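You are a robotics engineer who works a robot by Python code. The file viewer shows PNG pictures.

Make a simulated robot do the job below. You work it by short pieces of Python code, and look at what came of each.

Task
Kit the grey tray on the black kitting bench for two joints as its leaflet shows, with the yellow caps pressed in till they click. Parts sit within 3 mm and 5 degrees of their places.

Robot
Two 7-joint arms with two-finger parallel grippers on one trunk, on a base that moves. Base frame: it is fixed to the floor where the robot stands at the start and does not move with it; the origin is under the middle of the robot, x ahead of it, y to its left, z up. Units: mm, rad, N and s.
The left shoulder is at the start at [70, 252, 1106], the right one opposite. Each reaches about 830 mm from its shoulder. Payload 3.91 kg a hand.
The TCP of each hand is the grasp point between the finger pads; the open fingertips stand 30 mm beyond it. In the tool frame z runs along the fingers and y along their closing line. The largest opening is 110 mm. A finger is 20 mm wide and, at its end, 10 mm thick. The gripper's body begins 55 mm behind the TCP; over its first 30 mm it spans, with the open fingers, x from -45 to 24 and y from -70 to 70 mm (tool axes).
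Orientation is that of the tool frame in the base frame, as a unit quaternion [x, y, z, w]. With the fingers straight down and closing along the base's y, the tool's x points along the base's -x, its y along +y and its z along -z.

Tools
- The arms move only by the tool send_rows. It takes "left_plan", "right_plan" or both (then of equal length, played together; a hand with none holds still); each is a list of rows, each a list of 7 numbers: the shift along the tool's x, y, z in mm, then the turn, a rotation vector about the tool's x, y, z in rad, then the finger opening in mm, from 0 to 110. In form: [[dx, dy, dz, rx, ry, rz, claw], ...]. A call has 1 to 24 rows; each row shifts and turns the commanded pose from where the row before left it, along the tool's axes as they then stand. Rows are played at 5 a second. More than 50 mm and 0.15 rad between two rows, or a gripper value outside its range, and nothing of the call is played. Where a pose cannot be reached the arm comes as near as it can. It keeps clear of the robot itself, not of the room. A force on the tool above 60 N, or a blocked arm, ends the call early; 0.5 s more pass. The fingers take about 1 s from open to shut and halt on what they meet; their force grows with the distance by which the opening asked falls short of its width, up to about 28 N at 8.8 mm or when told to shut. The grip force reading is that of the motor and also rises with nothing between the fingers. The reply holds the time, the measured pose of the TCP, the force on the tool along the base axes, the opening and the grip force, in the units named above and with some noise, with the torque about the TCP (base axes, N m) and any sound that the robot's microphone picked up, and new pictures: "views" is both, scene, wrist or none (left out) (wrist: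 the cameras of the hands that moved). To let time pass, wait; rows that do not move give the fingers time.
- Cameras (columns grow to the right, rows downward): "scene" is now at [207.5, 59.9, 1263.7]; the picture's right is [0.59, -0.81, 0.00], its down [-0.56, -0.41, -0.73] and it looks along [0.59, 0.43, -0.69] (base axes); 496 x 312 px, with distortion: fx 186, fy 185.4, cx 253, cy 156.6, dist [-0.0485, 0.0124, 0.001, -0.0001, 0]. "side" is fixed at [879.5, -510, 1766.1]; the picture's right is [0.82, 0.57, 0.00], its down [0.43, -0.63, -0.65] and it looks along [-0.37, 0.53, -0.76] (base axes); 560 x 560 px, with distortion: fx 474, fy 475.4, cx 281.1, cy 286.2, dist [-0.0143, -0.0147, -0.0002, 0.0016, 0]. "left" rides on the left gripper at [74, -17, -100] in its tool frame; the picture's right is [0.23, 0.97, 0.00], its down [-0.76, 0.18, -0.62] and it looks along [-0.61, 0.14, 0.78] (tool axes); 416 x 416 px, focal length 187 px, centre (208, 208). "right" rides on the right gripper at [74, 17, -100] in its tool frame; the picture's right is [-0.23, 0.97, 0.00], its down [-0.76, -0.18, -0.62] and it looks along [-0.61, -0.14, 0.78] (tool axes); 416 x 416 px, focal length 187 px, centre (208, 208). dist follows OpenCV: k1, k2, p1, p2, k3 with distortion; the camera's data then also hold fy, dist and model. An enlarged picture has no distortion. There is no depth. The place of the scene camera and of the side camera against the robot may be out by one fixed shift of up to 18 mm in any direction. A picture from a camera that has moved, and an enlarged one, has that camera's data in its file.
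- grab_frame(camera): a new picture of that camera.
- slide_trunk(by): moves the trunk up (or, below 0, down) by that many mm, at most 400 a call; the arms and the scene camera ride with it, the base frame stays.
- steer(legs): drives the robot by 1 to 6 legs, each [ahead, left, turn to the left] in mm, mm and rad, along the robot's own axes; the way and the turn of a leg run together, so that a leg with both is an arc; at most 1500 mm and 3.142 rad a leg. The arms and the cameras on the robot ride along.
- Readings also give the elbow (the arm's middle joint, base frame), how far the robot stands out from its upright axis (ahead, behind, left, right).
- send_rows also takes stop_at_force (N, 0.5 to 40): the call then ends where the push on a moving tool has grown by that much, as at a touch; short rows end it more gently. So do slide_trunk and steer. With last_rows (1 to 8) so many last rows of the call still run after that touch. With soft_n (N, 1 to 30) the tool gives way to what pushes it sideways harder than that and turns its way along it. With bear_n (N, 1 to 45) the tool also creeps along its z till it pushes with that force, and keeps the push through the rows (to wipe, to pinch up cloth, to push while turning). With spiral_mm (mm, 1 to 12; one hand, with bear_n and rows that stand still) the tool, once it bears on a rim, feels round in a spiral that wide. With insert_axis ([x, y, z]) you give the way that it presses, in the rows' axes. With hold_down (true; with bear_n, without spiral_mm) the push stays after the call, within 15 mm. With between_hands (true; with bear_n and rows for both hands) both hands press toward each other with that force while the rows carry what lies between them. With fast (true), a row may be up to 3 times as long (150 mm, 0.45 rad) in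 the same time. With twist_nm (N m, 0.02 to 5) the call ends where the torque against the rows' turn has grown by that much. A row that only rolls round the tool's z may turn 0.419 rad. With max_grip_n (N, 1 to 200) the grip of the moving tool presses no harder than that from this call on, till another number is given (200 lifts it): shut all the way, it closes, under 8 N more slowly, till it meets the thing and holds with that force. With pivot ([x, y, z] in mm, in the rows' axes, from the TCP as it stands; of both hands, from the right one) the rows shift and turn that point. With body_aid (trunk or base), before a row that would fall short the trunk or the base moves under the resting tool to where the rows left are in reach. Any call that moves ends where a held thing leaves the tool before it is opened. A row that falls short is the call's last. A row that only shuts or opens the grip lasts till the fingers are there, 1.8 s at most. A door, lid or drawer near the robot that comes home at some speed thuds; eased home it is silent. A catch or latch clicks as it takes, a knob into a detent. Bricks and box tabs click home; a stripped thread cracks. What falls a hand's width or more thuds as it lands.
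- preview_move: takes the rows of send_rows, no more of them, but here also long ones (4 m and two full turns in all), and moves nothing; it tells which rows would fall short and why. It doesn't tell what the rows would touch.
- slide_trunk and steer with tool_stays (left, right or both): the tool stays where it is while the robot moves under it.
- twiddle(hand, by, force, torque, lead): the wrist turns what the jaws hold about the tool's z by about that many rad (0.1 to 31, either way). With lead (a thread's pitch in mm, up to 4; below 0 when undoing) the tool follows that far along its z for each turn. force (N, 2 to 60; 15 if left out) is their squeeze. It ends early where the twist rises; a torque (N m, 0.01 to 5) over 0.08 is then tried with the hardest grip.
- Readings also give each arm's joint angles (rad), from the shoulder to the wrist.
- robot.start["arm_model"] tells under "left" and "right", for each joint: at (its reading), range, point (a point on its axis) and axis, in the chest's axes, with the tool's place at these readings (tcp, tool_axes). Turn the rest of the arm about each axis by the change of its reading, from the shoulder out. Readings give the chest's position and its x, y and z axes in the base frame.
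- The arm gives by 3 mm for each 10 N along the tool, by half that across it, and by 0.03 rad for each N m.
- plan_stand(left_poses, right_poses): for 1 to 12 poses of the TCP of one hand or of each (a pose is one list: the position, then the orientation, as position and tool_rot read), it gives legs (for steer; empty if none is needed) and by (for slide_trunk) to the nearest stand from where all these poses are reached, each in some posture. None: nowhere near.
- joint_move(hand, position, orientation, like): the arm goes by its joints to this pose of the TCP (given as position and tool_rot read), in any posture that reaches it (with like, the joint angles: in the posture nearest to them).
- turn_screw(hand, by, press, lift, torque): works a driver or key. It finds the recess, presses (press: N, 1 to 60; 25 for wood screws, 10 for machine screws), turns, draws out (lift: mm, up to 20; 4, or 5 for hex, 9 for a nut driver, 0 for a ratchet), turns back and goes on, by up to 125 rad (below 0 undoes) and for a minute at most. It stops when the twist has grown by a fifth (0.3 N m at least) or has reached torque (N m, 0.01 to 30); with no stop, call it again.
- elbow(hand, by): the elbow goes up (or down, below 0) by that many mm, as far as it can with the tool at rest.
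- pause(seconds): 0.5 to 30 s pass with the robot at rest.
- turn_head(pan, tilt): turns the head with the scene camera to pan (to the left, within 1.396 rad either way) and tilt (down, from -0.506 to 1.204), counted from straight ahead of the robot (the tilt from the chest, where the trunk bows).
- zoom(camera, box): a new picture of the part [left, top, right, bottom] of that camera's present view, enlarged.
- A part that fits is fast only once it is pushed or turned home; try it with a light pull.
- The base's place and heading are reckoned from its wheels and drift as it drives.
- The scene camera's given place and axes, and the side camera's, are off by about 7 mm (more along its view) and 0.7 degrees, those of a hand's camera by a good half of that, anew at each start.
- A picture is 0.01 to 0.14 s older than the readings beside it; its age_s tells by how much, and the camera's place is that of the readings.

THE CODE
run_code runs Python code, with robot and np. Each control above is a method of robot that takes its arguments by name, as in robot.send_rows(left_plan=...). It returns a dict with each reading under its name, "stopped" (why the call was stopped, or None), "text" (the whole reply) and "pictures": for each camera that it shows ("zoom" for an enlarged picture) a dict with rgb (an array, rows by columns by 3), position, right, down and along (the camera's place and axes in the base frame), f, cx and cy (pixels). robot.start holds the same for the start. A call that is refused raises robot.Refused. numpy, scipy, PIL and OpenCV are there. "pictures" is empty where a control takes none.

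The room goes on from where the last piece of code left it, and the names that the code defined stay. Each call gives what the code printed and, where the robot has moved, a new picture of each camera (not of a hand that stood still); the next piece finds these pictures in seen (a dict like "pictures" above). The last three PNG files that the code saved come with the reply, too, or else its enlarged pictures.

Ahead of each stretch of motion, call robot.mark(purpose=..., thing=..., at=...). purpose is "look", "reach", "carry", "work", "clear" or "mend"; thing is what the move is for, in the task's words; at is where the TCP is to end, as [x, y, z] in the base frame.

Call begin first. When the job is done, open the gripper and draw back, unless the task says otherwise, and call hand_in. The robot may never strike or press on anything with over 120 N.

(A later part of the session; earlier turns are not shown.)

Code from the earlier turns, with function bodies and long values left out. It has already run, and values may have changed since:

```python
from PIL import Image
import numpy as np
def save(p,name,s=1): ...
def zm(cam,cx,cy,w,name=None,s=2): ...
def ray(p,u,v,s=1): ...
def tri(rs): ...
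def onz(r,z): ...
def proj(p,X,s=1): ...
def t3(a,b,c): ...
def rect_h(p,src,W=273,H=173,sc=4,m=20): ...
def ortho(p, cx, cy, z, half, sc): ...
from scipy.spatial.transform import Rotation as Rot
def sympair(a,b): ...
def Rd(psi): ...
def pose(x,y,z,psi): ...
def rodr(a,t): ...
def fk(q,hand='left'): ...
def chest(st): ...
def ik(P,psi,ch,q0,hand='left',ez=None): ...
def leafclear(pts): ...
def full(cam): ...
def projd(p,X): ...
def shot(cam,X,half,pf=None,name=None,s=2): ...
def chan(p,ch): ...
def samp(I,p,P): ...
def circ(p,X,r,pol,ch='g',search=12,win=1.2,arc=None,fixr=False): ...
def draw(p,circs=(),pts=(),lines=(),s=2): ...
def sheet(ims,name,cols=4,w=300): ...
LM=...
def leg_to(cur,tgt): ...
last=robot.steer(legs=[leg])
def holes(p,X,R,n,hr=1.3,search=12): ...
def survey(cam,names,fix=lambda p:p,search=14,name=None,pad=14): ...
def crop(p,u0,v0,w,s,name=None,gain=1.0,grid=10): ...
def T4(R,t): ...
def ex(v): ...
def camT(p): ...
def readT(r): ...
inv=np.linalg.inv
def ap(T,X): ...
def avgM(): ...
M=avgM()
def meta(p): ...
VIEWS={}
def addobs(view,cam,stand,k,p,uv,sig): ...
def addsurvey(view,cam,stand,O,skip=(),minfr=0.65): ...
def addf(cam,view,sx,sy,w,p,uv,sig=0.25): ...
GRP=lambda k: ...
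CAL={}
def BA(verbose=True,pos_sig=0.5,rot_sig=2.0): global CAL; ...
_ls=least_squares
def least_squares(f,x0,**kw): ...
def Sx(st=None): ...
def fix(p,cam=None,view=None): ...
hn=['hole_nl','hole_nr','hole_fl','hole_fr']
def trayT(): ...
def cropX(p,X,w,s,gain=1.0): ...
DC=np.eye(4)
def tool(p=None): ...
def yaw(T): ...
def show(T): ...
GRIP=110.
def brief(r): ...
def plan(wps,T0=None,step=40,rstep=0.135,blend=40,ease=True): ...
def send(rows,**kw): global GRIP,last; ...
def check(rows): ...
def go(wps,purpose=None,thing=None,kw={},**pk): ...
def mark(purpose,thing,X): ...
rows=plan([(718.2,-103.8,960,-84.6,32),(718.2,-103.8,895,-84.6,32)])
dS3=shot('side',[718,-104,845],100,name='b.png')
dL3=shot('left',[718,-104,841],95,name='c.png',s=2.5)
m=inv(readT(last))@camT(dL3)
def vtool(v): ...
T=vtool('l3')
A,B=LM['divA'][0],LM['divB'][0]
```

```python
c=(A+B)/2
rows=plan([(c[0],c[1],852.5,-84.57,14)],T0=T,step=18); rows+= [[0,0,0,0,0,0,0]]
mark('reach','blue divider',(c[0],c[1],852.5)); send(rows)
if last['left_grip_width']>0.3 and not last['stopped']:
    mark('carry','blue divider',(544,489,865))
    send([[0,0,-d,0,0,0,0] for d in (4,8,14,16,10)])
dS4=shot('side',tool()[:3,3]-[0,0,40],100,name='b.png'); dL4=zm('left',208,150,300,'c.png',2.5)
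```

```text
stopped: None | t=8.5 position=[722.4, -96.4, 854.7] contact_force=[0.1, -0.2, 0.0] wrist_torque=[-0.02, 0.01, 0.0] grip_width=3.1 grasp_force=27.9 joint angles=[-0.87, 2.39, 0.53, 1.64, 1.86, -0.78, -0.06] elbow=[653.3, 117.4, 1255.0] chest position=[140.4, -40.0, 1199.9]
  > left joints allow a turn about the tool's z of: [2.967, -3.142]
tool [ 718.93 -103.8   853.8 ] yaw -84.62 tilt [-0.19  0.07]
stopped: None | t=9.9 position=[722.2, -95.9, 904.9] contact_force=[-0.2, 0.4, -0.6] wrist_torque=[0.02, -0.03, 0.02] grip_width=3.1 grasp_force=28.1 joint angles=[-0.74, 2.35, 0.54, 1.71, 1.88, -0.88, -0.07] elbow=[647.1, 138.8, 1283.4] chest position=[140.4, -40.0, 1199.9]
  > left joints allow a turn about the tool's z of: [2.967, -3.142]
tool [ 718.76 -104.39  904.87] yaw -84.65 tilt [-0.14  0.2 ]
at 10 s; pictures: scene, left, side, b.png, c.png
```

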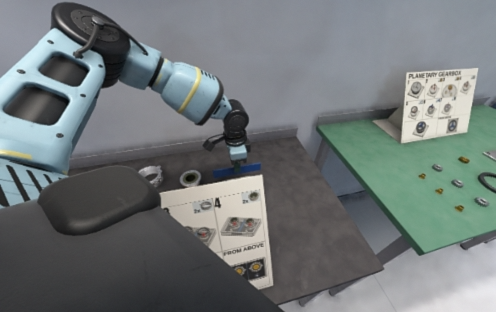

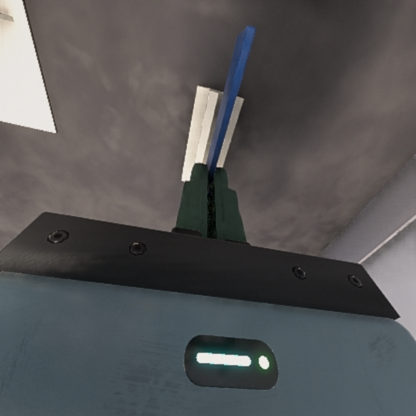

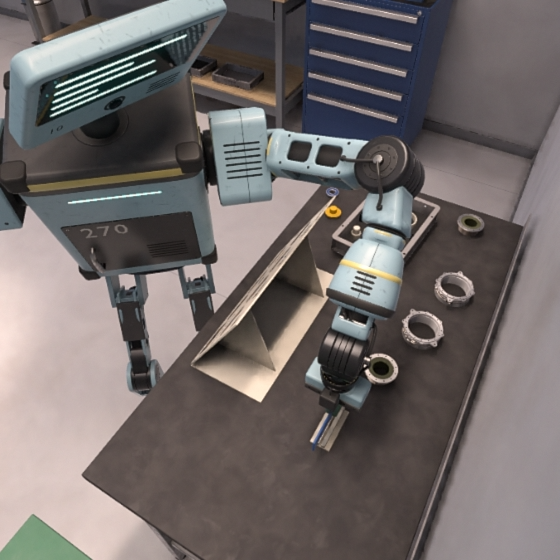

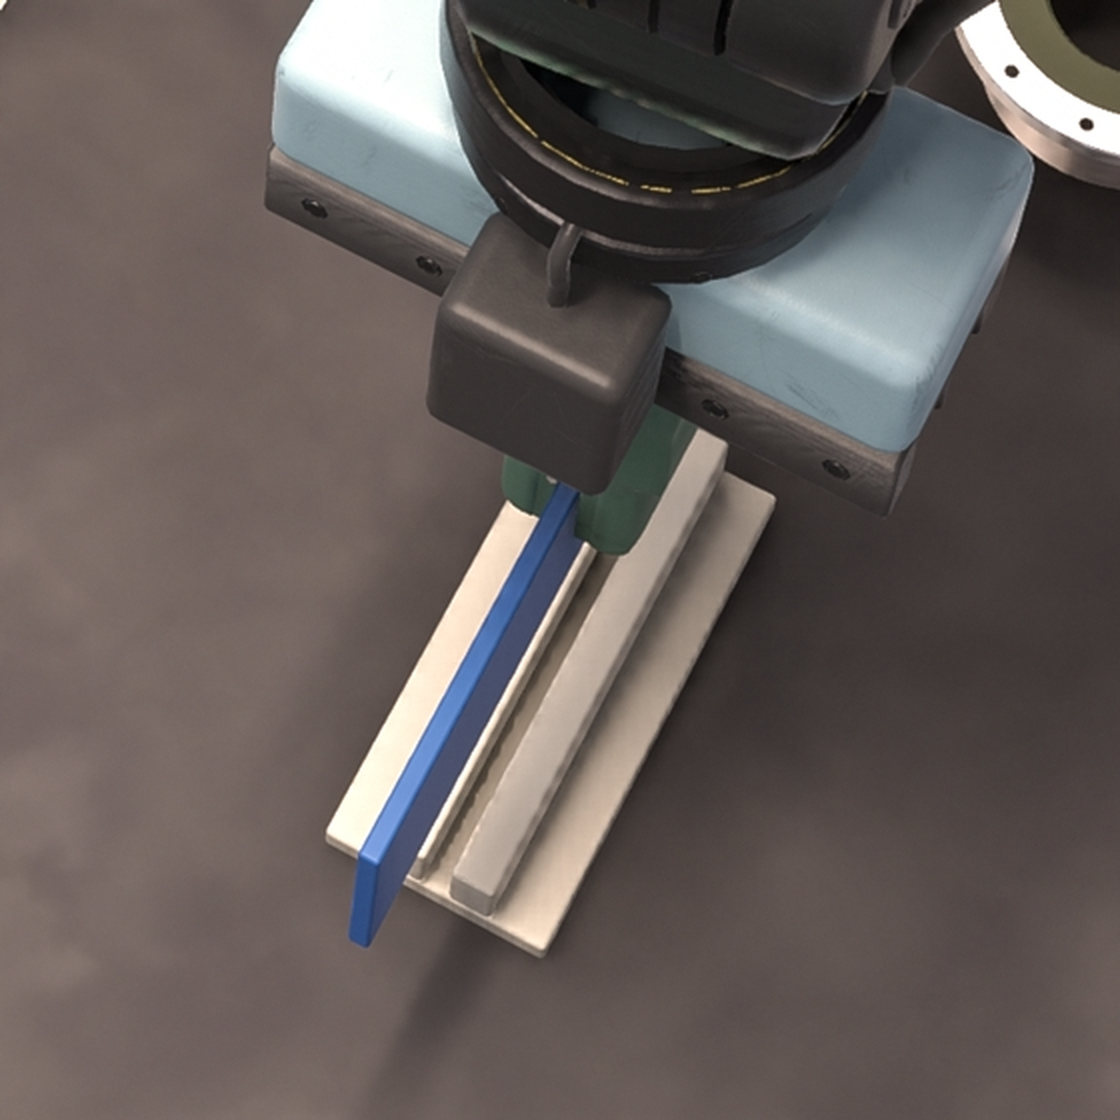

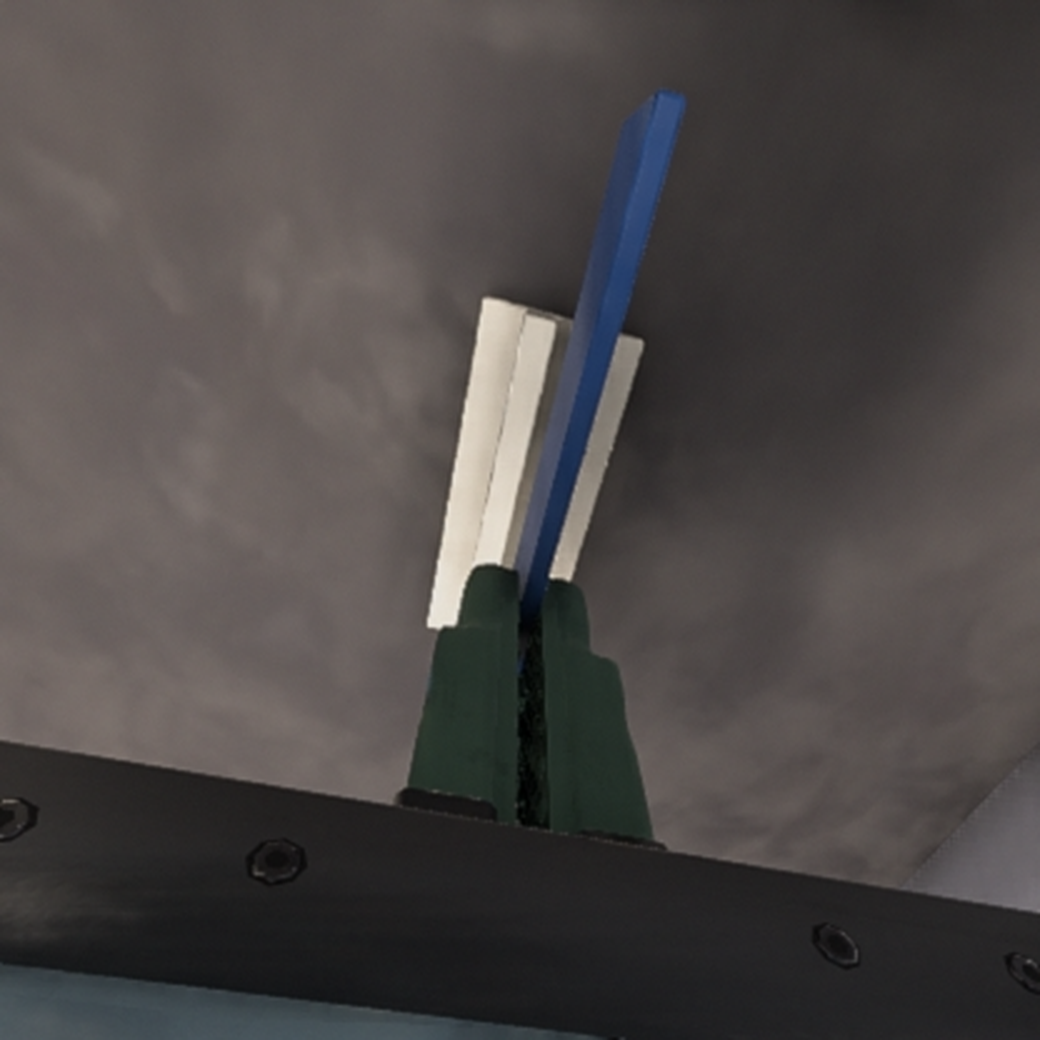

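```python
T_={'divp':(544,489,865,0),'divp_up':(544,489,930,0),'h1':(790,396,845,31),'h1p':(570,420,860,-156),'h2':(776,229,845,-102),'s1':(734,659,845,24),'s2':(744,70,850,-30),'c1':(371,485,842,0),'c1up':(371,485,920,0),'c2':(637,228,842,0),'b1':(320,565,833,0),'b2':(629,139,833,-30),'pegR':(483,421,865,0),'pegRup':(483,421,905,0),'ringL':(570,558,860,24)}
for sh,th in [((285,262),-27),((275,255),-22)]:
    off=(chest((0,0,th))[1]@np.array([20,252,0])+chest((0,0,th))[0])
    st=(sh[0]-off[0],sh[1]-off[1],th); ch=chest(st); print(st)
    for k,v in T_.items():
        qq=np.array([0,2.25,-0.4,1.8,1.8,-0.8,0.5]); qq[6]+=np.radians(v[3])
        q,e,pts=ik(np.array(v[:3]),v[3],ch,qq); print(k,f"{q} e={e:.1f} el={pts[3].round()} clr={leafclear(pts):.0f}")
print(last['robot x, y, heading'])
```

```text
(np.float64(129.35742514035482), np.float64(59.26326939831617), -27)
divp [ 0.16  2.16 -1.06  2.1   1.85 -0.24  0.47] e=0.0 el=[ 459.  500. 1352.] clr=227
divp_up [ 0.44  2.29 -1.15  2.17  2.01 -0.43  0.29] e=0.0 el=[ 403.  502. 1394.] clr=233
h1 [-0.76  2.13  0.17  1.3   2.28 -0.75  0.8 ] e=0.0 el=[ 568.  432. 1246.] clr=181
h1p [ 0.07  2.11 -0.78  2.16  1.51 -0.4  -1.78] e=0.0 el=[ 477.  497. 1334.] clr=174
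h2 [-0.82  2.43  0.27  1.46  2.23 -0.66 -1.1 ] e=0.0 el=[ 602.  338. 1266.] clr=171
s1 [ 0.53  1.39 -0.45  0.72  1.66 -1.26  0.08] e=0.0 el=[ 467.  534. 1127.] clr=190
s2 [-1.07  2.52  0.83  1.44  1.81 -0.95  0.64] e=0.0 el=[ 617.  291. 1214.] clr=140
c1 [-0.4   2.14 -1.2   2.4   2.24  0.57 -0.07] e=0.0 el=[ 522.  472. 1301.] clr=212
c1up [ 0.4   2.38 -1.69  2.46  2.49  0.07 -0.53] e=14.7 el=[ 388.  491. 1414.] clr=237
c2 [-0.63  2.37  0.11  2.03  1.58 -0.5   1.4 ] e=0.0 el=[ 583.  367. 1302.] clr=142
b1 [-0.27  1.98 -1.53  2.18  1.88  0.61  0.12] e=0.0 el=[ 485.  516. 1279.] clr=218
b2 [-0.8   2.52  0.37  1.97  1.57 -0.58  1.08] e=0.0 el=[ 605.  308. 1280.] clr=130
pegR [ 0.36  2.11 -1.16  2.4   0.98 -0.43  1.32] e=0.0 el=[ 432.  524. 1341.] clr=151
pegRup [ 0.38  2.26 -1.15  2.46  1.2  -0.37  1.15] e=0.0 el=[ 416.  503. 1385.] clr=154
ringL [ 0.41  2.05 -1.23  1.84  2.15 -0.43  0.44] e=0.0 el=[ 428.  535. 1323.] clr=233
(np.float64(137.6193624652955), np.float64(39.46959965109761), -22)
divp [ 0.14  2.13 -0.93  2.06  1.84 -0.33  0.44] e=0.0 el=[ 434.  509. 1342.] clr=227
divp_up [ 0.39  2.25 -1.02  2.13  2.   -0.49  0.28] e=0.0 el=[ 387.  506. 1385.] clr=233
h1 [-0.85  2.22  0.24  1.23  2.34 -0.77  0.74] e=0.0 el=[ 562.  420. 1241.] clr=179
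h1p [ 0.    2.08 -0.63  2.11  1.57 -0.47 -1.88] e=0.0 el=[ 455.  505. 1324.] clr=174
h2 [-0.88  2.46  0.38  1.41  2.18 -0.72 -1.11] e=0.0 el=[ 592.  344. 1254.] clr=168
s1 [ 0.96  1.25 -0.62  0.56  1.42 -1.35 -0.01] e=0.0 el=[ 474.  509. 1107.] clr=178
s2 [-1.1   2.52  0.92  1.48  1.73 -0.98  0.64] e=14.9 el=[ 604.  311. 1208.] clr=138
c1 [-0.41  2.2  -1.13  2.37  2.24  0.5  -0.07] e=0.0 el=[ 503.  470. 1311.] clr=221
c1up [ 0.25  2.39 -1.52  2.46  2.26  0.1  -0.27] e=6.4 el=[ 392.  476. 1416.] clr=245
c2 [-0.66  2.51  0.1   2.    1.7  -0.41  1.31] e=0.0 el=[ 575.  343. 1312.] clr=140
b1 [-0.18  2.04 -1.49  2.15  1.83  0.48  0.13] e=0.0 el=[ 451.  519. 1298.] clr=231
b2 [-0.85  2.52  0.47  1.95  1.56 -0.65  1.02] e=0.0 el=[ 594.  325. 1267.] clr=128
pegR [ 0.25  2.11 -1.    2.36  1.09 -0.43  1.21] e=0.0 el=[ 417.  520. 1340.] clr=151
pegRup [ 0.34  2.23 -1.03  2.42  1.32 -0.42  1.01] e=0.0 el=[ 396.  506. 1379.] clr=154
ringL [ 0.32  2.02 -1.05  1.79  2.1  -0.5   0.45] e=0.0 el=[ 410.  537. 1313.] clr=240
[120.5, -19.0, -0.751]
at 10 s; pictures: none, as the robot has not moved
```

```python
th=-28; off=(chest((0,0,th))[1]@np.array([20,252,0])+chest((0,0,th))[0]); st=(285-off[0],258-off[1],np.radians(th))
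leg=leg_to([117,-19.8,np.radians(-44.3)],st); print(st,leg)
mark('carry','blue divider',(544,489,865))
last=robot.steer(legs=[leg]); brief(last); print(last['robot x, y, heading'])
STAND=2; CAL['st2']=CAL['st1'].copy()
print(show(tool()),'shoulder',ap(Sx(),np.array(last['chest position'])+np.array(last['chest axes']).T@[20,252,0]))
O=survey('left',['s2','h2','b2','c2'],fix=fix,search=12,name='a.png')
```

```text
(np.float64(125.84288643615102), np.float64(58.01048465976001), np.float64(-0.4886921905584123)) [-38.89110544253565, 68.27649432511652, 0.28448866807507567]
stopped: None | t=11.3 position=[724.3, 150.9, 905.3] contact_force=[-0.3, -0.6, -0.6] wrist_torque=[0.01, 0.01, -0.03] grip_width=3.1 grasp_force=27.7 joint angles=[-0.74, 2.35, 0.54, 1.71, 1.88, -0.88, -0.07] elbow=[591.6, 356.8, 1283.2] chest position=[152.2, 44.6, 1199.9]
[127.3, 54.8, -0.479]
[725.39 142.48 905.88] yaw -68.40 tilt [-0.08  0.03] shoulder [ 285.43  256.95 1193.19]
left s2 [744.7   68.34 829.85] d [-0.13 -1.24] r 33.46 rms 0.13 in 0.50 ph 8.2
left h2 [776.52 226.61 833.57] d [ 0.39 -1.83] r 41.92 rms 0.03 in 1.00 ph 16.8
left b2 [629.67 137.85 813.02] d [ 0.29 -1.03] r 18.08 rms 0.03 in 1.00 ph 0.0
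at 11 s; pictures: scene, right, left, side, a.png
```

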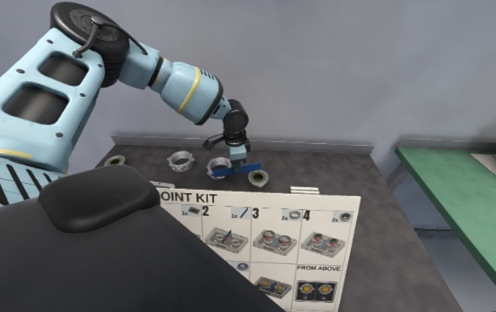

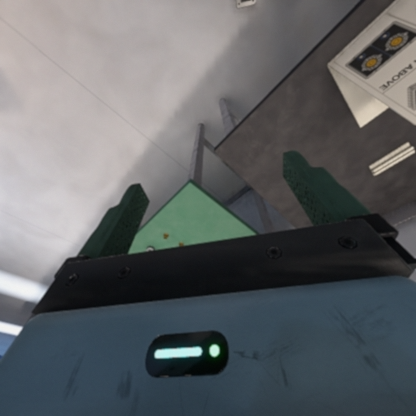

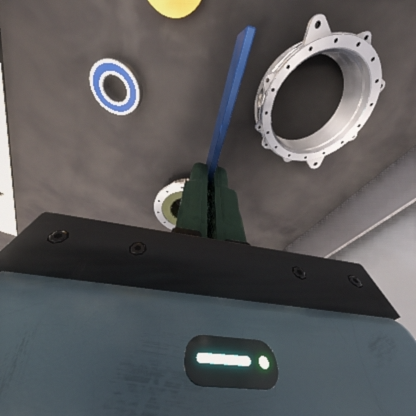

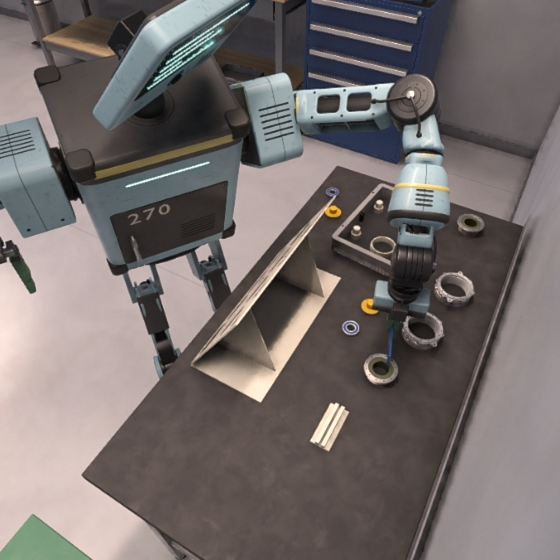

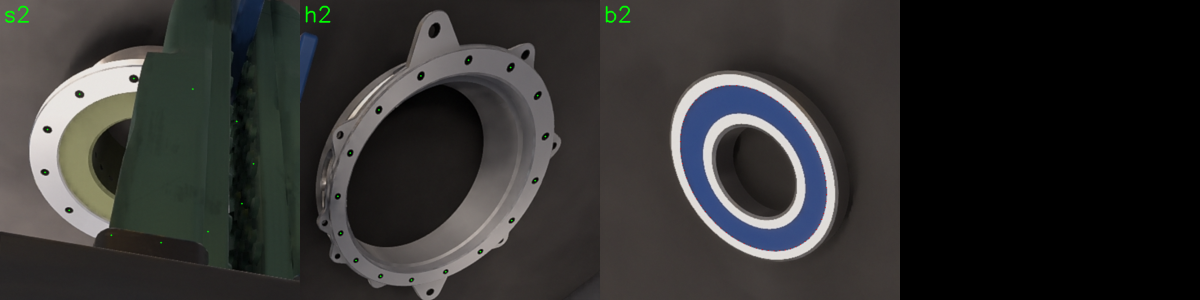

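```python
addsurvey('l4','left',2,O); BA(verbose=False,pos_sig=0.7); print(CAL['st2'],CAL['left'])
h2L=shot('left',LM['h2'][0],62); b2L=shot('left',LM['b2'][0],30); s2L=shot('left',LM['s2'][0],45)
TT,ta=trayT(); c=TT[:3,3]; print(c,ta)
go([(690,340,935,-40,0),(c[0]+12,c[1]-10,932,ta-2),(c[0],c[1],916,ta)],'carry','blue divider',blend=70)
TR=hn+['pegL','pegR','ringL','ringR']
O=survey('left',TR,fix=fix,search=6,name='a.png',pad=8)
dS5=shot('side',[c[0],c[1],860],105,name='b.png'); dL5=zm('left',208,150,300,'c.png',2.5)
```

```text
BA rms 0.28 finger [ 0.   0.1 -0.2 -0.   0.5  0.3  0.1 -0.2  0.2 -0.7  0.2  0.8 -0.9  0.3  0.4 -0.3 -1.3 -0.   0.6  2.  -0.6 -1.5]
[ -2.21  -0.07 -11.45] [ 1.41  2.84  3.22  8.46  0.25 -6.13]
[544.18 489.32   0.  ] -0.198781520681277
13 rows: every row is in reach
stopped: None | t=15.4 position=[540.4, 494.8, 915.6] contact_force=[0.2, 0.7, 0.1] wrist_torque=[0.01, -0.01, -0.03] grip_width=3.1 grasp_force=27.7 joint angles=[0.59, 2.22, -1.24, 2.15, 1.86, -0.5, 0.38] elbow=[385.7, 527.1, 1370.7] chest position=[151.2, 46.7, 1200.3]
  > left joints allow a turn about the tool's z of: [3.491, -3.491]
tool [542.9 489.4 916.2] yaw -0.07 tilt [ 0.09 -0.26]
left hole_nl [447.5  579.56 858.75] d [-2.4  -0.48] r 3.48 rms 0.03 in 0.97 ph 0.0
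left hole_fl [636.38 578.6  858.75] d [-2.67 -0.73] r 3.41 rms 0.03 in 0.78 ph 0.0
left hole_fr [635.63 398.32 858.75] d [-2.85 -0.31] r 3.43 rms 0.03 in 1.00 ph 0.0
left pegL [481.24 558.37 854.46] d [-2.53 -0.32] r 8.10 rms 0.10 in 0.58 ph 0.0
left pegR [480.62 419.68 854.46] d [-2.6  -0.88] r 8.29 rms 0.08 in 0.51 ph 0.0
left ringL [567.83 557.59 835.29] d [-2.64 -0.63] r 30.70 rms 0.05 in 0.87 ph 0.0
left ringR [567.25 419.96 835.29] d [-2.73 -0.37] r 30.71 rms 0.05 in 0.86 ph 0.0
at 15 s; pictures: scene, left, side, a.png, b.png, c.png
```

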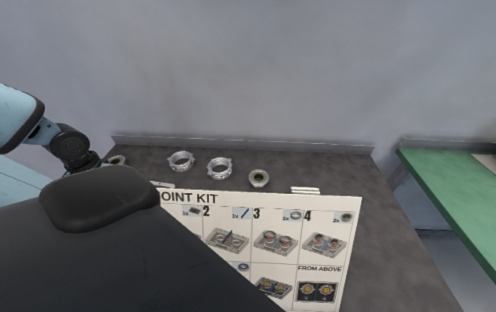

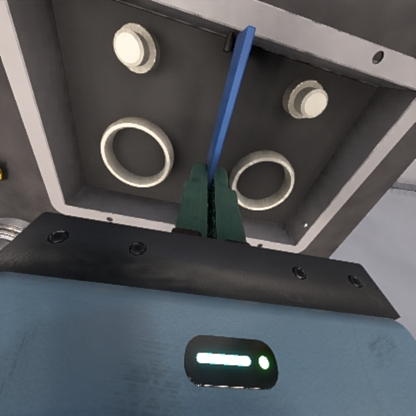

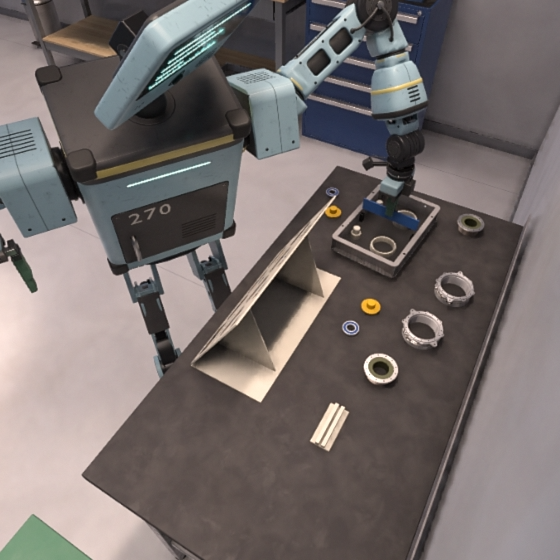

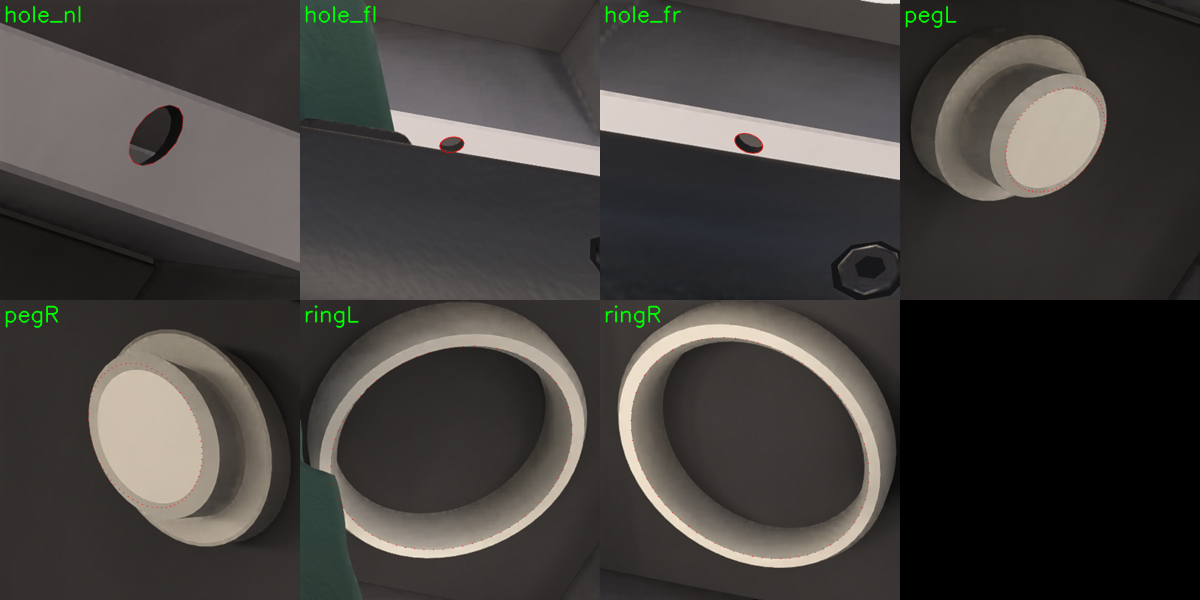

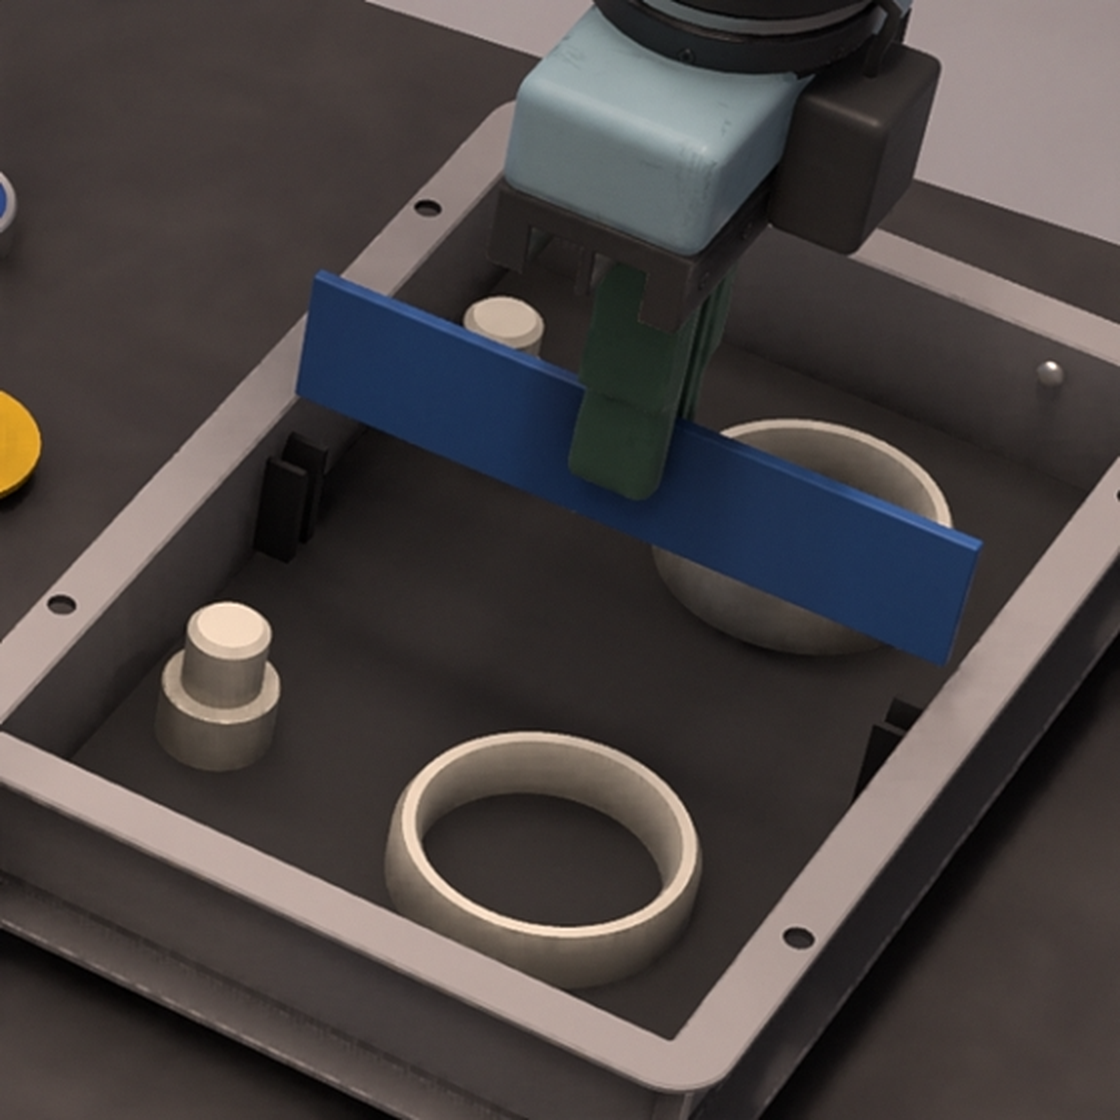

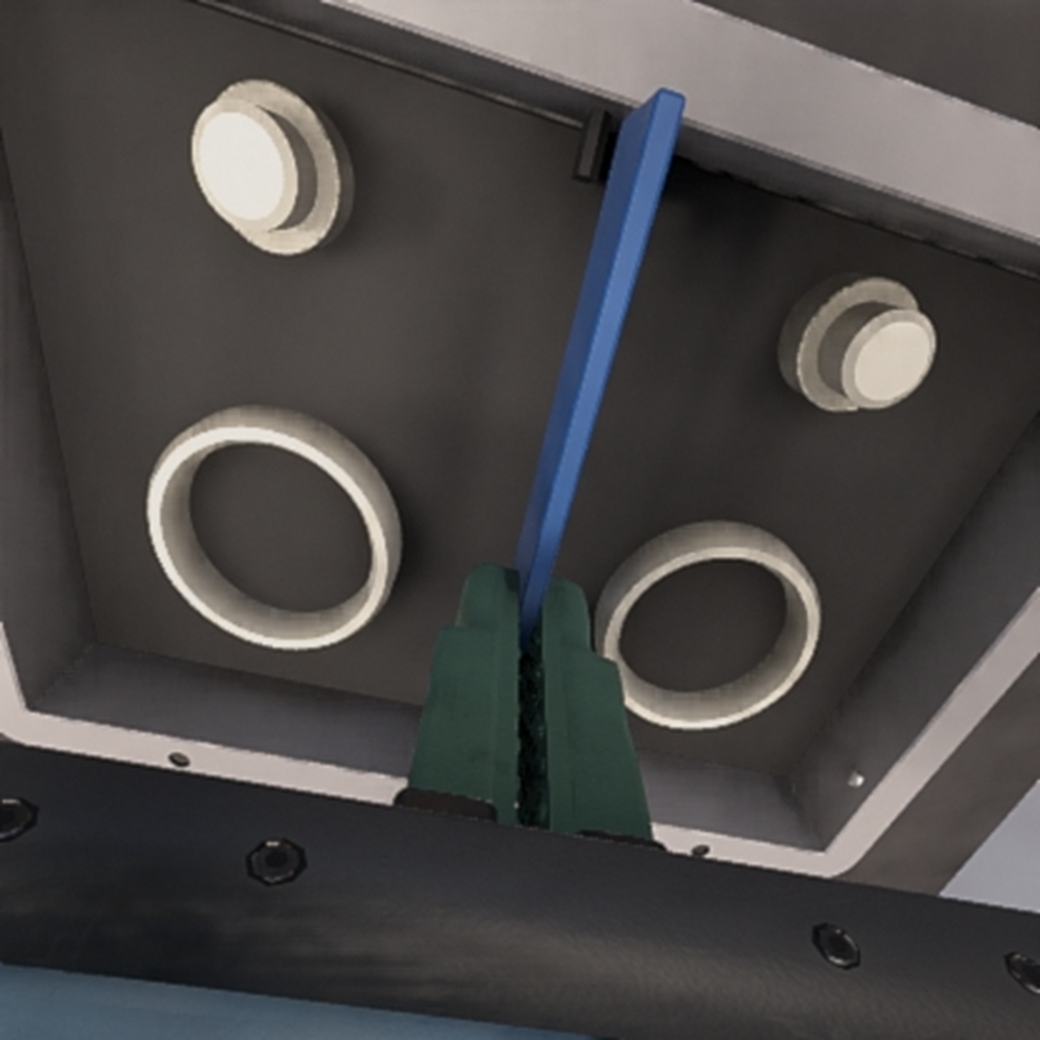

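```python
LM['pegL'][1]=LM['pegR'][1]=7.4; LM['ringL'][1]=LM['ringR'][1]=30.7
O.update(survey('left',['pegL','pegR'],fix=fix,search=4,pad=8))
addsurvey('l5','left',2,O)
m=inv(readT(last))@camT(dL5); print(m[:3,3],Rot.from_matrix(m[:3,:3]).as_rotvec()*1000)
BA(verbose=1,pos_sig=0.7); TT,ta=trayT(); T=vtool('l5'); print(show(T),TT[:3,3],ta)
def onplane(r,T,axis,val):
    o,d=r; o=ap(inv(T),o); d=T[:3,:3].T@d; return o+d*(val-o[axis])/d[axis]
P=fix(dS5)
for uv in [(315,277),(296,393),(977,549),(944,665)]:
    X=onplane(ray(P,*uv,2),T,1,-2); print('corner in tool',X,'tray',ap(inv(TT)@T,X))
P=fix(dL5,'left','l5')
for uv,z in [((659,88),12.3),((686,96),12.3),((620,123),48.6)]: print(onplane(ray(P,*uv,2.5),T,2,z))
# tray inner edges
for uv in [(400,20),(900,195)]: print('near edge',onplane(ray(P,*uv,2.5),TT,2,858.7))
for uv in [(100,724),(750,838)]: print('far edge',onplane(ray(P,*uv,2.5),TT,2,858.7))
q=cropX(fix(shot('left',ap(TT,[-80,0,845]),20,fix(dict(full('left'),cam='left'))),view='l5'),ap(TT,[-80,0,845]),300,3,1.6)
Image.fromarray(draw(q,lines=[ap(TT,[[-85.5,-20,858.7],[-85.5,20,858.7]]),ap(TT,[[-85,-5.5,845],[-75,-5.5,845],[-75,5.5,845]])],s=1)).save('a.png')
```

```text
left pegL [481.11 557.86 854.46] d [-2.67 -0.83] r 7.68 rms 0.01 in 1.00 ph 0.0
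left pegR [480.52 420.37 854.46] d [-2.7  -0.18] r 7.68 rms 0.01 in 1.00 ph 0.0
[ 73.31 -16.92 -99.97] [-567.62 -453.41 1287.51]
BA rms 0.29 finger [ 0.2 -0.3 -0.2 -0.4  0.5  0.6  0.   0.1  0.3 -0.6  0.2  1.  -0.9  0.1  0.5 -0.4 -1.2  0.   0.7  1.7 -0.6 -1.8]
side [-0.03  8.79 -0.01  4.79 -7.16 -7.53] +- [2.3 1.4 3.4 0.9 1.4 1.5]
scene [-1.02  3.96 -9.94  1.18 11.27 -9.78] +- [1.5 1.1 2.1 1.8 2.4 2. ]
left [ 1.32  2.82  3.18  8.29  0.86 -6.96] +- [0.2 0.3 0.5 1.3 1.4 1.1]
f [-0.32 -0.19 -0.07] +- [2.5 2.8 1.7]
fing [-0.22  0.88 -0.  ] +- [0.1 0.1 0.3]
st0 [-0.  0. -0.] +- [0. 0. 0.]
st1 [ -1.51   1.01 -15.25] +- [1.4 1.9 2.2]
st2 [ -0.83   1.03 -12.63] +- [1.2 1.4 2. ]
v_l3 [-0.44 -0.3   0.49  0.65  0.01  0.53] +- [0.5 0.6 0.5 1.9 1.9 1.7]
v_l4 [ 0.11 -0.71 -0.06  0.45 -0.14 -0.42] +- [0.6 0.6 0.4 1.9 1.8 1.6]
v_l5 [-0.7   0.16 -0.11  0.19 -0.29 -1.73] +- [0.6 0.6 0.4 1.4 1.4 1.4]
z_b [812.48] +- [0.7]
z_c [810.28] +- [0.9]
z_div [841.13] +- [0.7]
z_h [833.31] +- [0.7]
z_hold [804.69] +- [0.7]
z_rim [858.47] +- [0.6]
z_peg [854.15] +- [0.7]
z_ring [834.97] +- [0.6]
z_s [829.38] +- [0.6]
[545.57 490.01 916.31] yaw -0.04 tilt [ 0.11 -0.27] [544.42 489.47   0.  ] -0.1440003354387201
corner in tool [83.9  -2.   13.31] tray [-82.72  -1.67 902.85]
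corner in tool [83.81 -2.   48.46] tray [-82.57  -1.84 867.71]
corner in tool [-84.8   -2.    12.53] tray [ 85.98  -1.36 903.95]
corner in tool [-84.97  -2.    47.58] tray [ 86.21  -1.52 868.89]
[83.96 -2.39 12.3 ]
[84.07  1.11 12.3 ]
[83.55 -2.78 48.6 ]
near edge [-86.6  -41.41 858.7 ]
near edge [-86.05  52.07 858.7 ]
far edge [  84.75 -113.08  858.7 ]
far edge [ 83.92 104.46 858.7 ]
at 15 s; pictures: a.png
```

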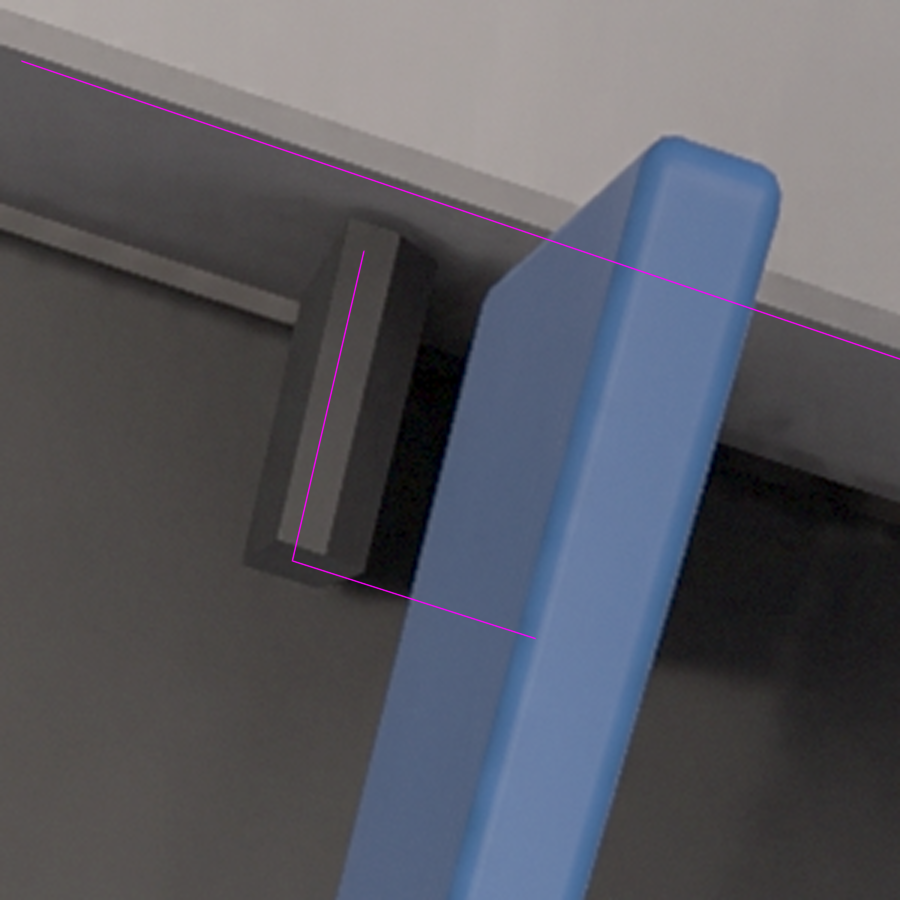

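```python
import io,contextlib
def quiet(f,*a,**k):
    with contextlib.redirect_stdout(io.StringIO()): return f(*a,**k)
def locate(names,name=None,search=5,verbose=False):
    global CUR,OL
    O=(survey if verbose else lambda *a,**k:quiet(survey,*a,**k))('left',names,fix=fix,search=search,name=name,pad=8)
    O={k:o for k,o in O.items() if o['fr']>=(0.4 if LM[k][3]=='H' else 0.68) and o['rms']<0.2 and abs(o['r']/LM[k][1]-1)<0.08}; OL=O
    T0=tool(); C=M@ex(CAL['left']); f=1+CAL['f'][2]/1000
    def res(x):
        Ti=inv(T0@ex(x)@C); e=[]
        for k,o in O.items():
            q=ap(Ti,LM[k][0]); p=o['p']; uv=np.array([(o['uv'][0]-p['cx'])/p['f'],(o['uv'][1]-p['cy'])/p['f']])
            e.extend((q[:2]/q[2]*f-uv)*q[2]/0.12)
        return np.concatenate([e,x/[1.5,1.5,0.8,2.5,2.5,2.5]])
    s=_ls(res,np.zeros(6)); s=_ls(res,s.x,loss='cauchy',f_scale=3); CUR=T0@ex(s.x)
    print('located on',list(O),'corr',s.x,'maxres %.2f'%(abs(s.fun[:-6]).max()*.12 if O else 0),'->',show(CUR)); return CUR
def fixT(p,T=None):
    T=(CUR if T is None else T)@M@ex(CAL['left']); q=dict(p); q.update(position=T[:3,3],right=T[:3,0],down=T[:3,1],along=T[:3,2],f=p['f']*(1+CAL['f'][2]/1000)); return q
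LM['pegL'][1]=LM['pegR'][1]=7.68
for k in hn: LM[k][1]=3.45
tg=ap(TT,[-0.5,0.1,0])
mark('carry','blue divider',(tg[0],tg[1],864))
send(plan([(tg[0],tg[1],909.5,ta,0)],T0=T,step=6))
T=locate(TR); e=ap(inv(TT)@T,[-0.5,0,48]); print('offset',e)
if abs(e[0])<0.9 and abs(e[1])<1.2:
    rows=plan([(tg[0],tg[1],903,ta,0),(tg[0],tg[1],861,ta,0)],T0=T,step=5,blend=2,ease=False)
    send(rows,stop_at_force=6); T=locate(TR)
dS5=shot('side',[c[0],c[1],850],105,name='b.png')
```

```text
stopped: None | t=16.3 position=[539.0, 495.4, 907.5] contact_force=[-0.1, 0.0, 0.0] wrist_torque=[0.01, 0.01, -0.03] grip_width=3.1 grasp_force=28.2 joint angles=[0.56, 2.21, -1.24, 2.15, 1.82, -0.48, 0.42] elbow=[394.2, 525.5, 1365.6] chest position=[151.3, 46.7, 1200.3]
  > left joints allow a turn about the tool's z of: [3.491, -3.491]
tool [543.55 490.51 908.67] yaw -0.53 tilt [0.01 0.28]
located on ['hole_nl', 'pegR', 'ringL', 'ringR'] corr [-0.48 -1.34 -0.29  0.62 -0.98  0.12] maxres 0.02 -> [544.02 489.17 908.96] yaw -0.54 tilt [0.06 0.25]
offset [  0.16  -0.1  860.96]
stopped: stopped in row 10 (left hand): the force on the tool changed by as much as was asked; the commanded pose now lies on the row's line, as far along as the tool got | t=18.9 position=[537.7, 494.7, 869.4] contact_force=[1.1, 0.8, 0.6] wrist_torque=[0.0, 0.01, -0.06] grip_width=3.1 grasp_force=27.9 joint angles=[0.47, 2.1, -1.23, 2.1, 1.67, -0.41, 0.56] elbow=[418.0, 530.7, 1337.7] chest position=[151.1, 46.7, 1200.3]
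  > left joints allow a turn about the tool's z of: [3.491, -3.316]
  > stopped in row 10 (left hand): the force on the tool changed by as much as was asked; the commanded pose now lies on the row's line, as far along as the tool got
tool [542.49 488.67 867.85] yaw -0.15 tilt [0.   0.27]
located on ['ringL', 'ringR'] corr [-0.99  0.64 -1.03  0.45 -0.31 -1.  ] maxres 0.02 -> [543.48 489.3  868.88] yaw -0.09 tilt [0.02 0.24]
at 19 s; pictures: scene, left, side, b.png
```

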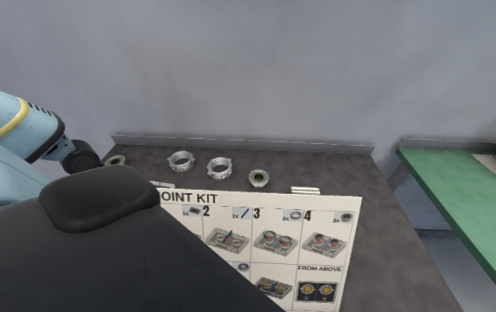

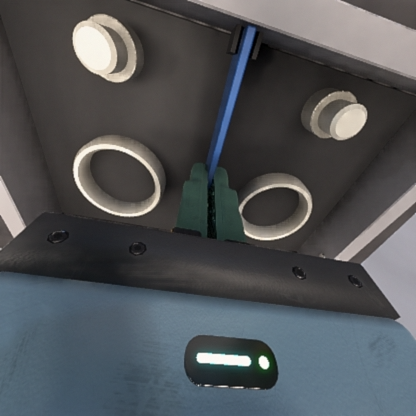

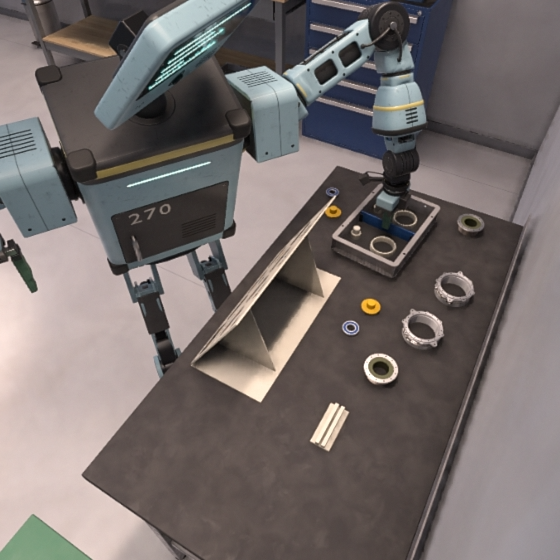

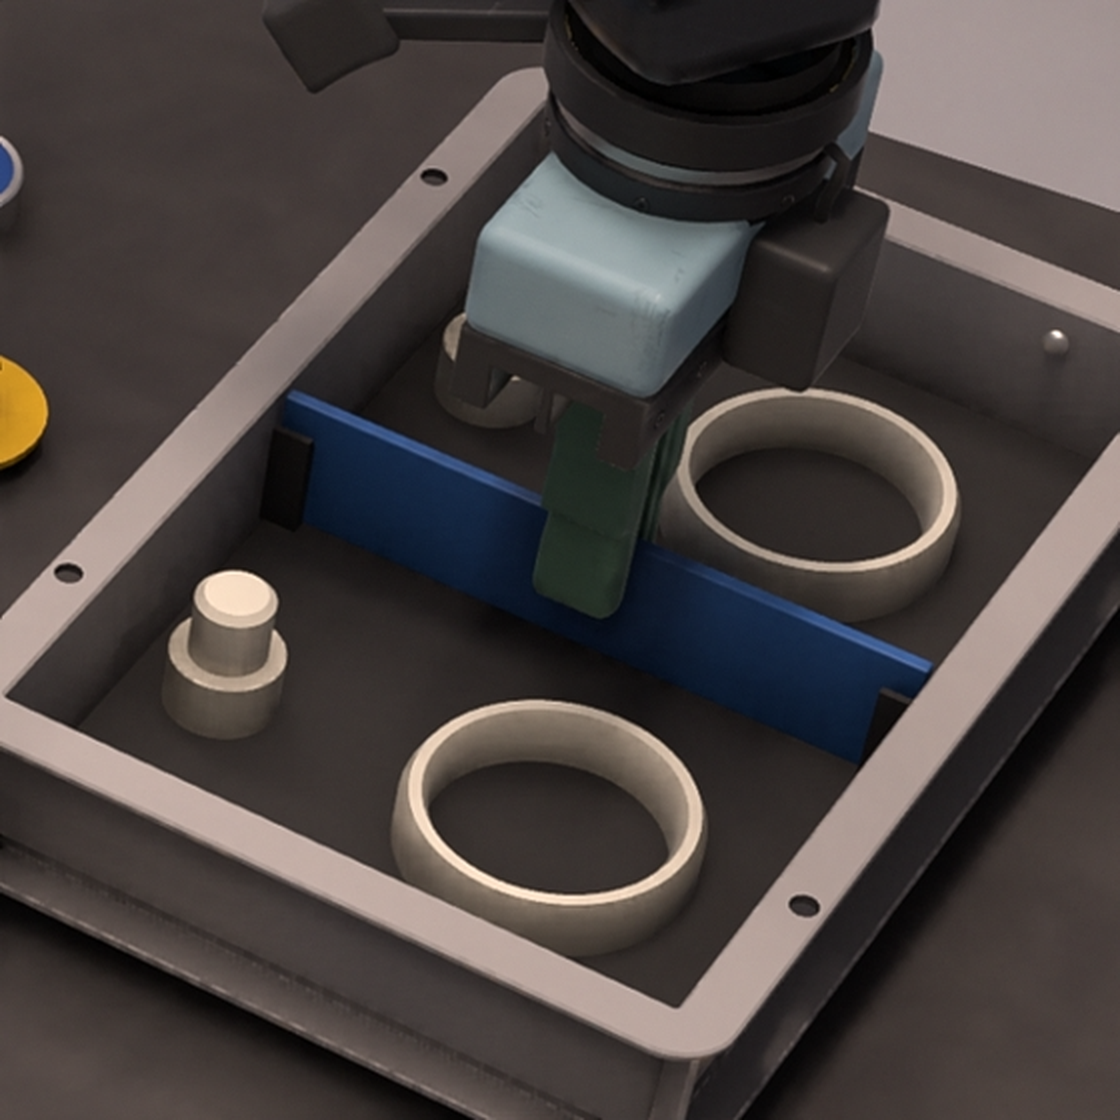

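```python
P=fix(dS5)
print('guide bottom',onplane(ray(P,294,531,2),TT,1,-6.5),onplane(ray(P,260,514,2),TT,1,-6.5),'top',onplane(ray(P,308,445,2),TT,1,-6.5))
for uv in [(400,563),(850,758),(286,397),(920,672)]: print('div',onplane(ray(P,*uv,2),TT,1,-2))
pf=fixT(dict(full('left'),cam='left'))
rR=fixT(shot('left',LM['ringR'][0]-[0,0,8],48,pf)); gR=fixT(shot('left',LM['pegR'][0]-[0,0,15],24,pf))
def fitzr(p,X,z0,r0,pol,arc=None,ch='g'):
    # circle about a known axis: find its height and radius
    c,r,rms,fr=circ(p,[X[0],X[1],z0],r0,pol,ch,search=4,arc=arc)
    o=p['position']; d=c-o; t=((np.array(X[:2])-o[:2])@d[:2])/(d[:2]@d[:2])
    print('z %.2f r %.2f lateral %.2f rms %.2f in %.2f'%((o+t*d)[2],r*t,np.linalg.norm((o+t*d)[:2]-X[:2]),rms,fr)); return (c,r)
cs=[fitzr(rR,LM['ringR'][0],819,30.5,1,arc=(-110,30)),fitzr(rR,LM['ringR'][0],819,35.5,-1,arc=(90,220)),fitzr(rR,LM['ringR'][0],835,34,-1)]
cg=[fitzr(gR,LM['pegR'][0],851,9.6,-1),fitzr(gR,LM['pegR'][0],836,14,-1,arc=(0,180)),fitzr(gR,LM['pegR'][0],819,14,-1,arc=(40,160))]
sheet([draw(rR,cs),draw(gR,cg)],'a.png',2,600)
H2=fix(h2L,view='l4'); X=LM['h2'][0]
ch_=[fitzr(H2,X,833.3,38,1),fitzr(H2,X,833.3,45.5,-1),fitzr(H2,X,801,36.5,1,arc=(-50,70))]
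Image.fromarray(draw(H2,ch_,s=2.5)).save('b.png')
sS=shot('side',LM['s2'][0],30,name='c.png')
```

```text
guide bottom [-75.46  -6.5  820.57] [-85.1   -6.5  821.18] top [-75.62  -6.5  848.22]
div [-48.43  -2.   820.79]
div [ 71.78  -2.   821.66]
div [-85.26  -2.   855.48]
div [ 82.13  -2.   855.02]
z 819.84 r 28.85 lateral 0.01 rms 0.05 in 0.99
z 819.87 r 35.76 lateral 0.04 rms 0.04 in 0.97
z 834.95 r 33.82 lateral 0.01 rms 0.04 in 0.97
z 852.07 r 9.73 lateral 0.00 rms 0.02 in 0.89
z 835.54 r 14.02 lateral 0.01 rms 0.02 in 0.98
z 835.54 r 14.02 lateral 0.01 rms 0.02 in 1.00
z 833.64 r 38.39 lateral 0.04 rms 0.10 in 0.79
z 833.56 r 44.94 lateral 0.03 rms 0.11 in 0.76
z 800.50 r 36.16 lateral 0.07 rms 0.03 in 1.00
at 19 s; pictures: a.png, b.png, c.png
```

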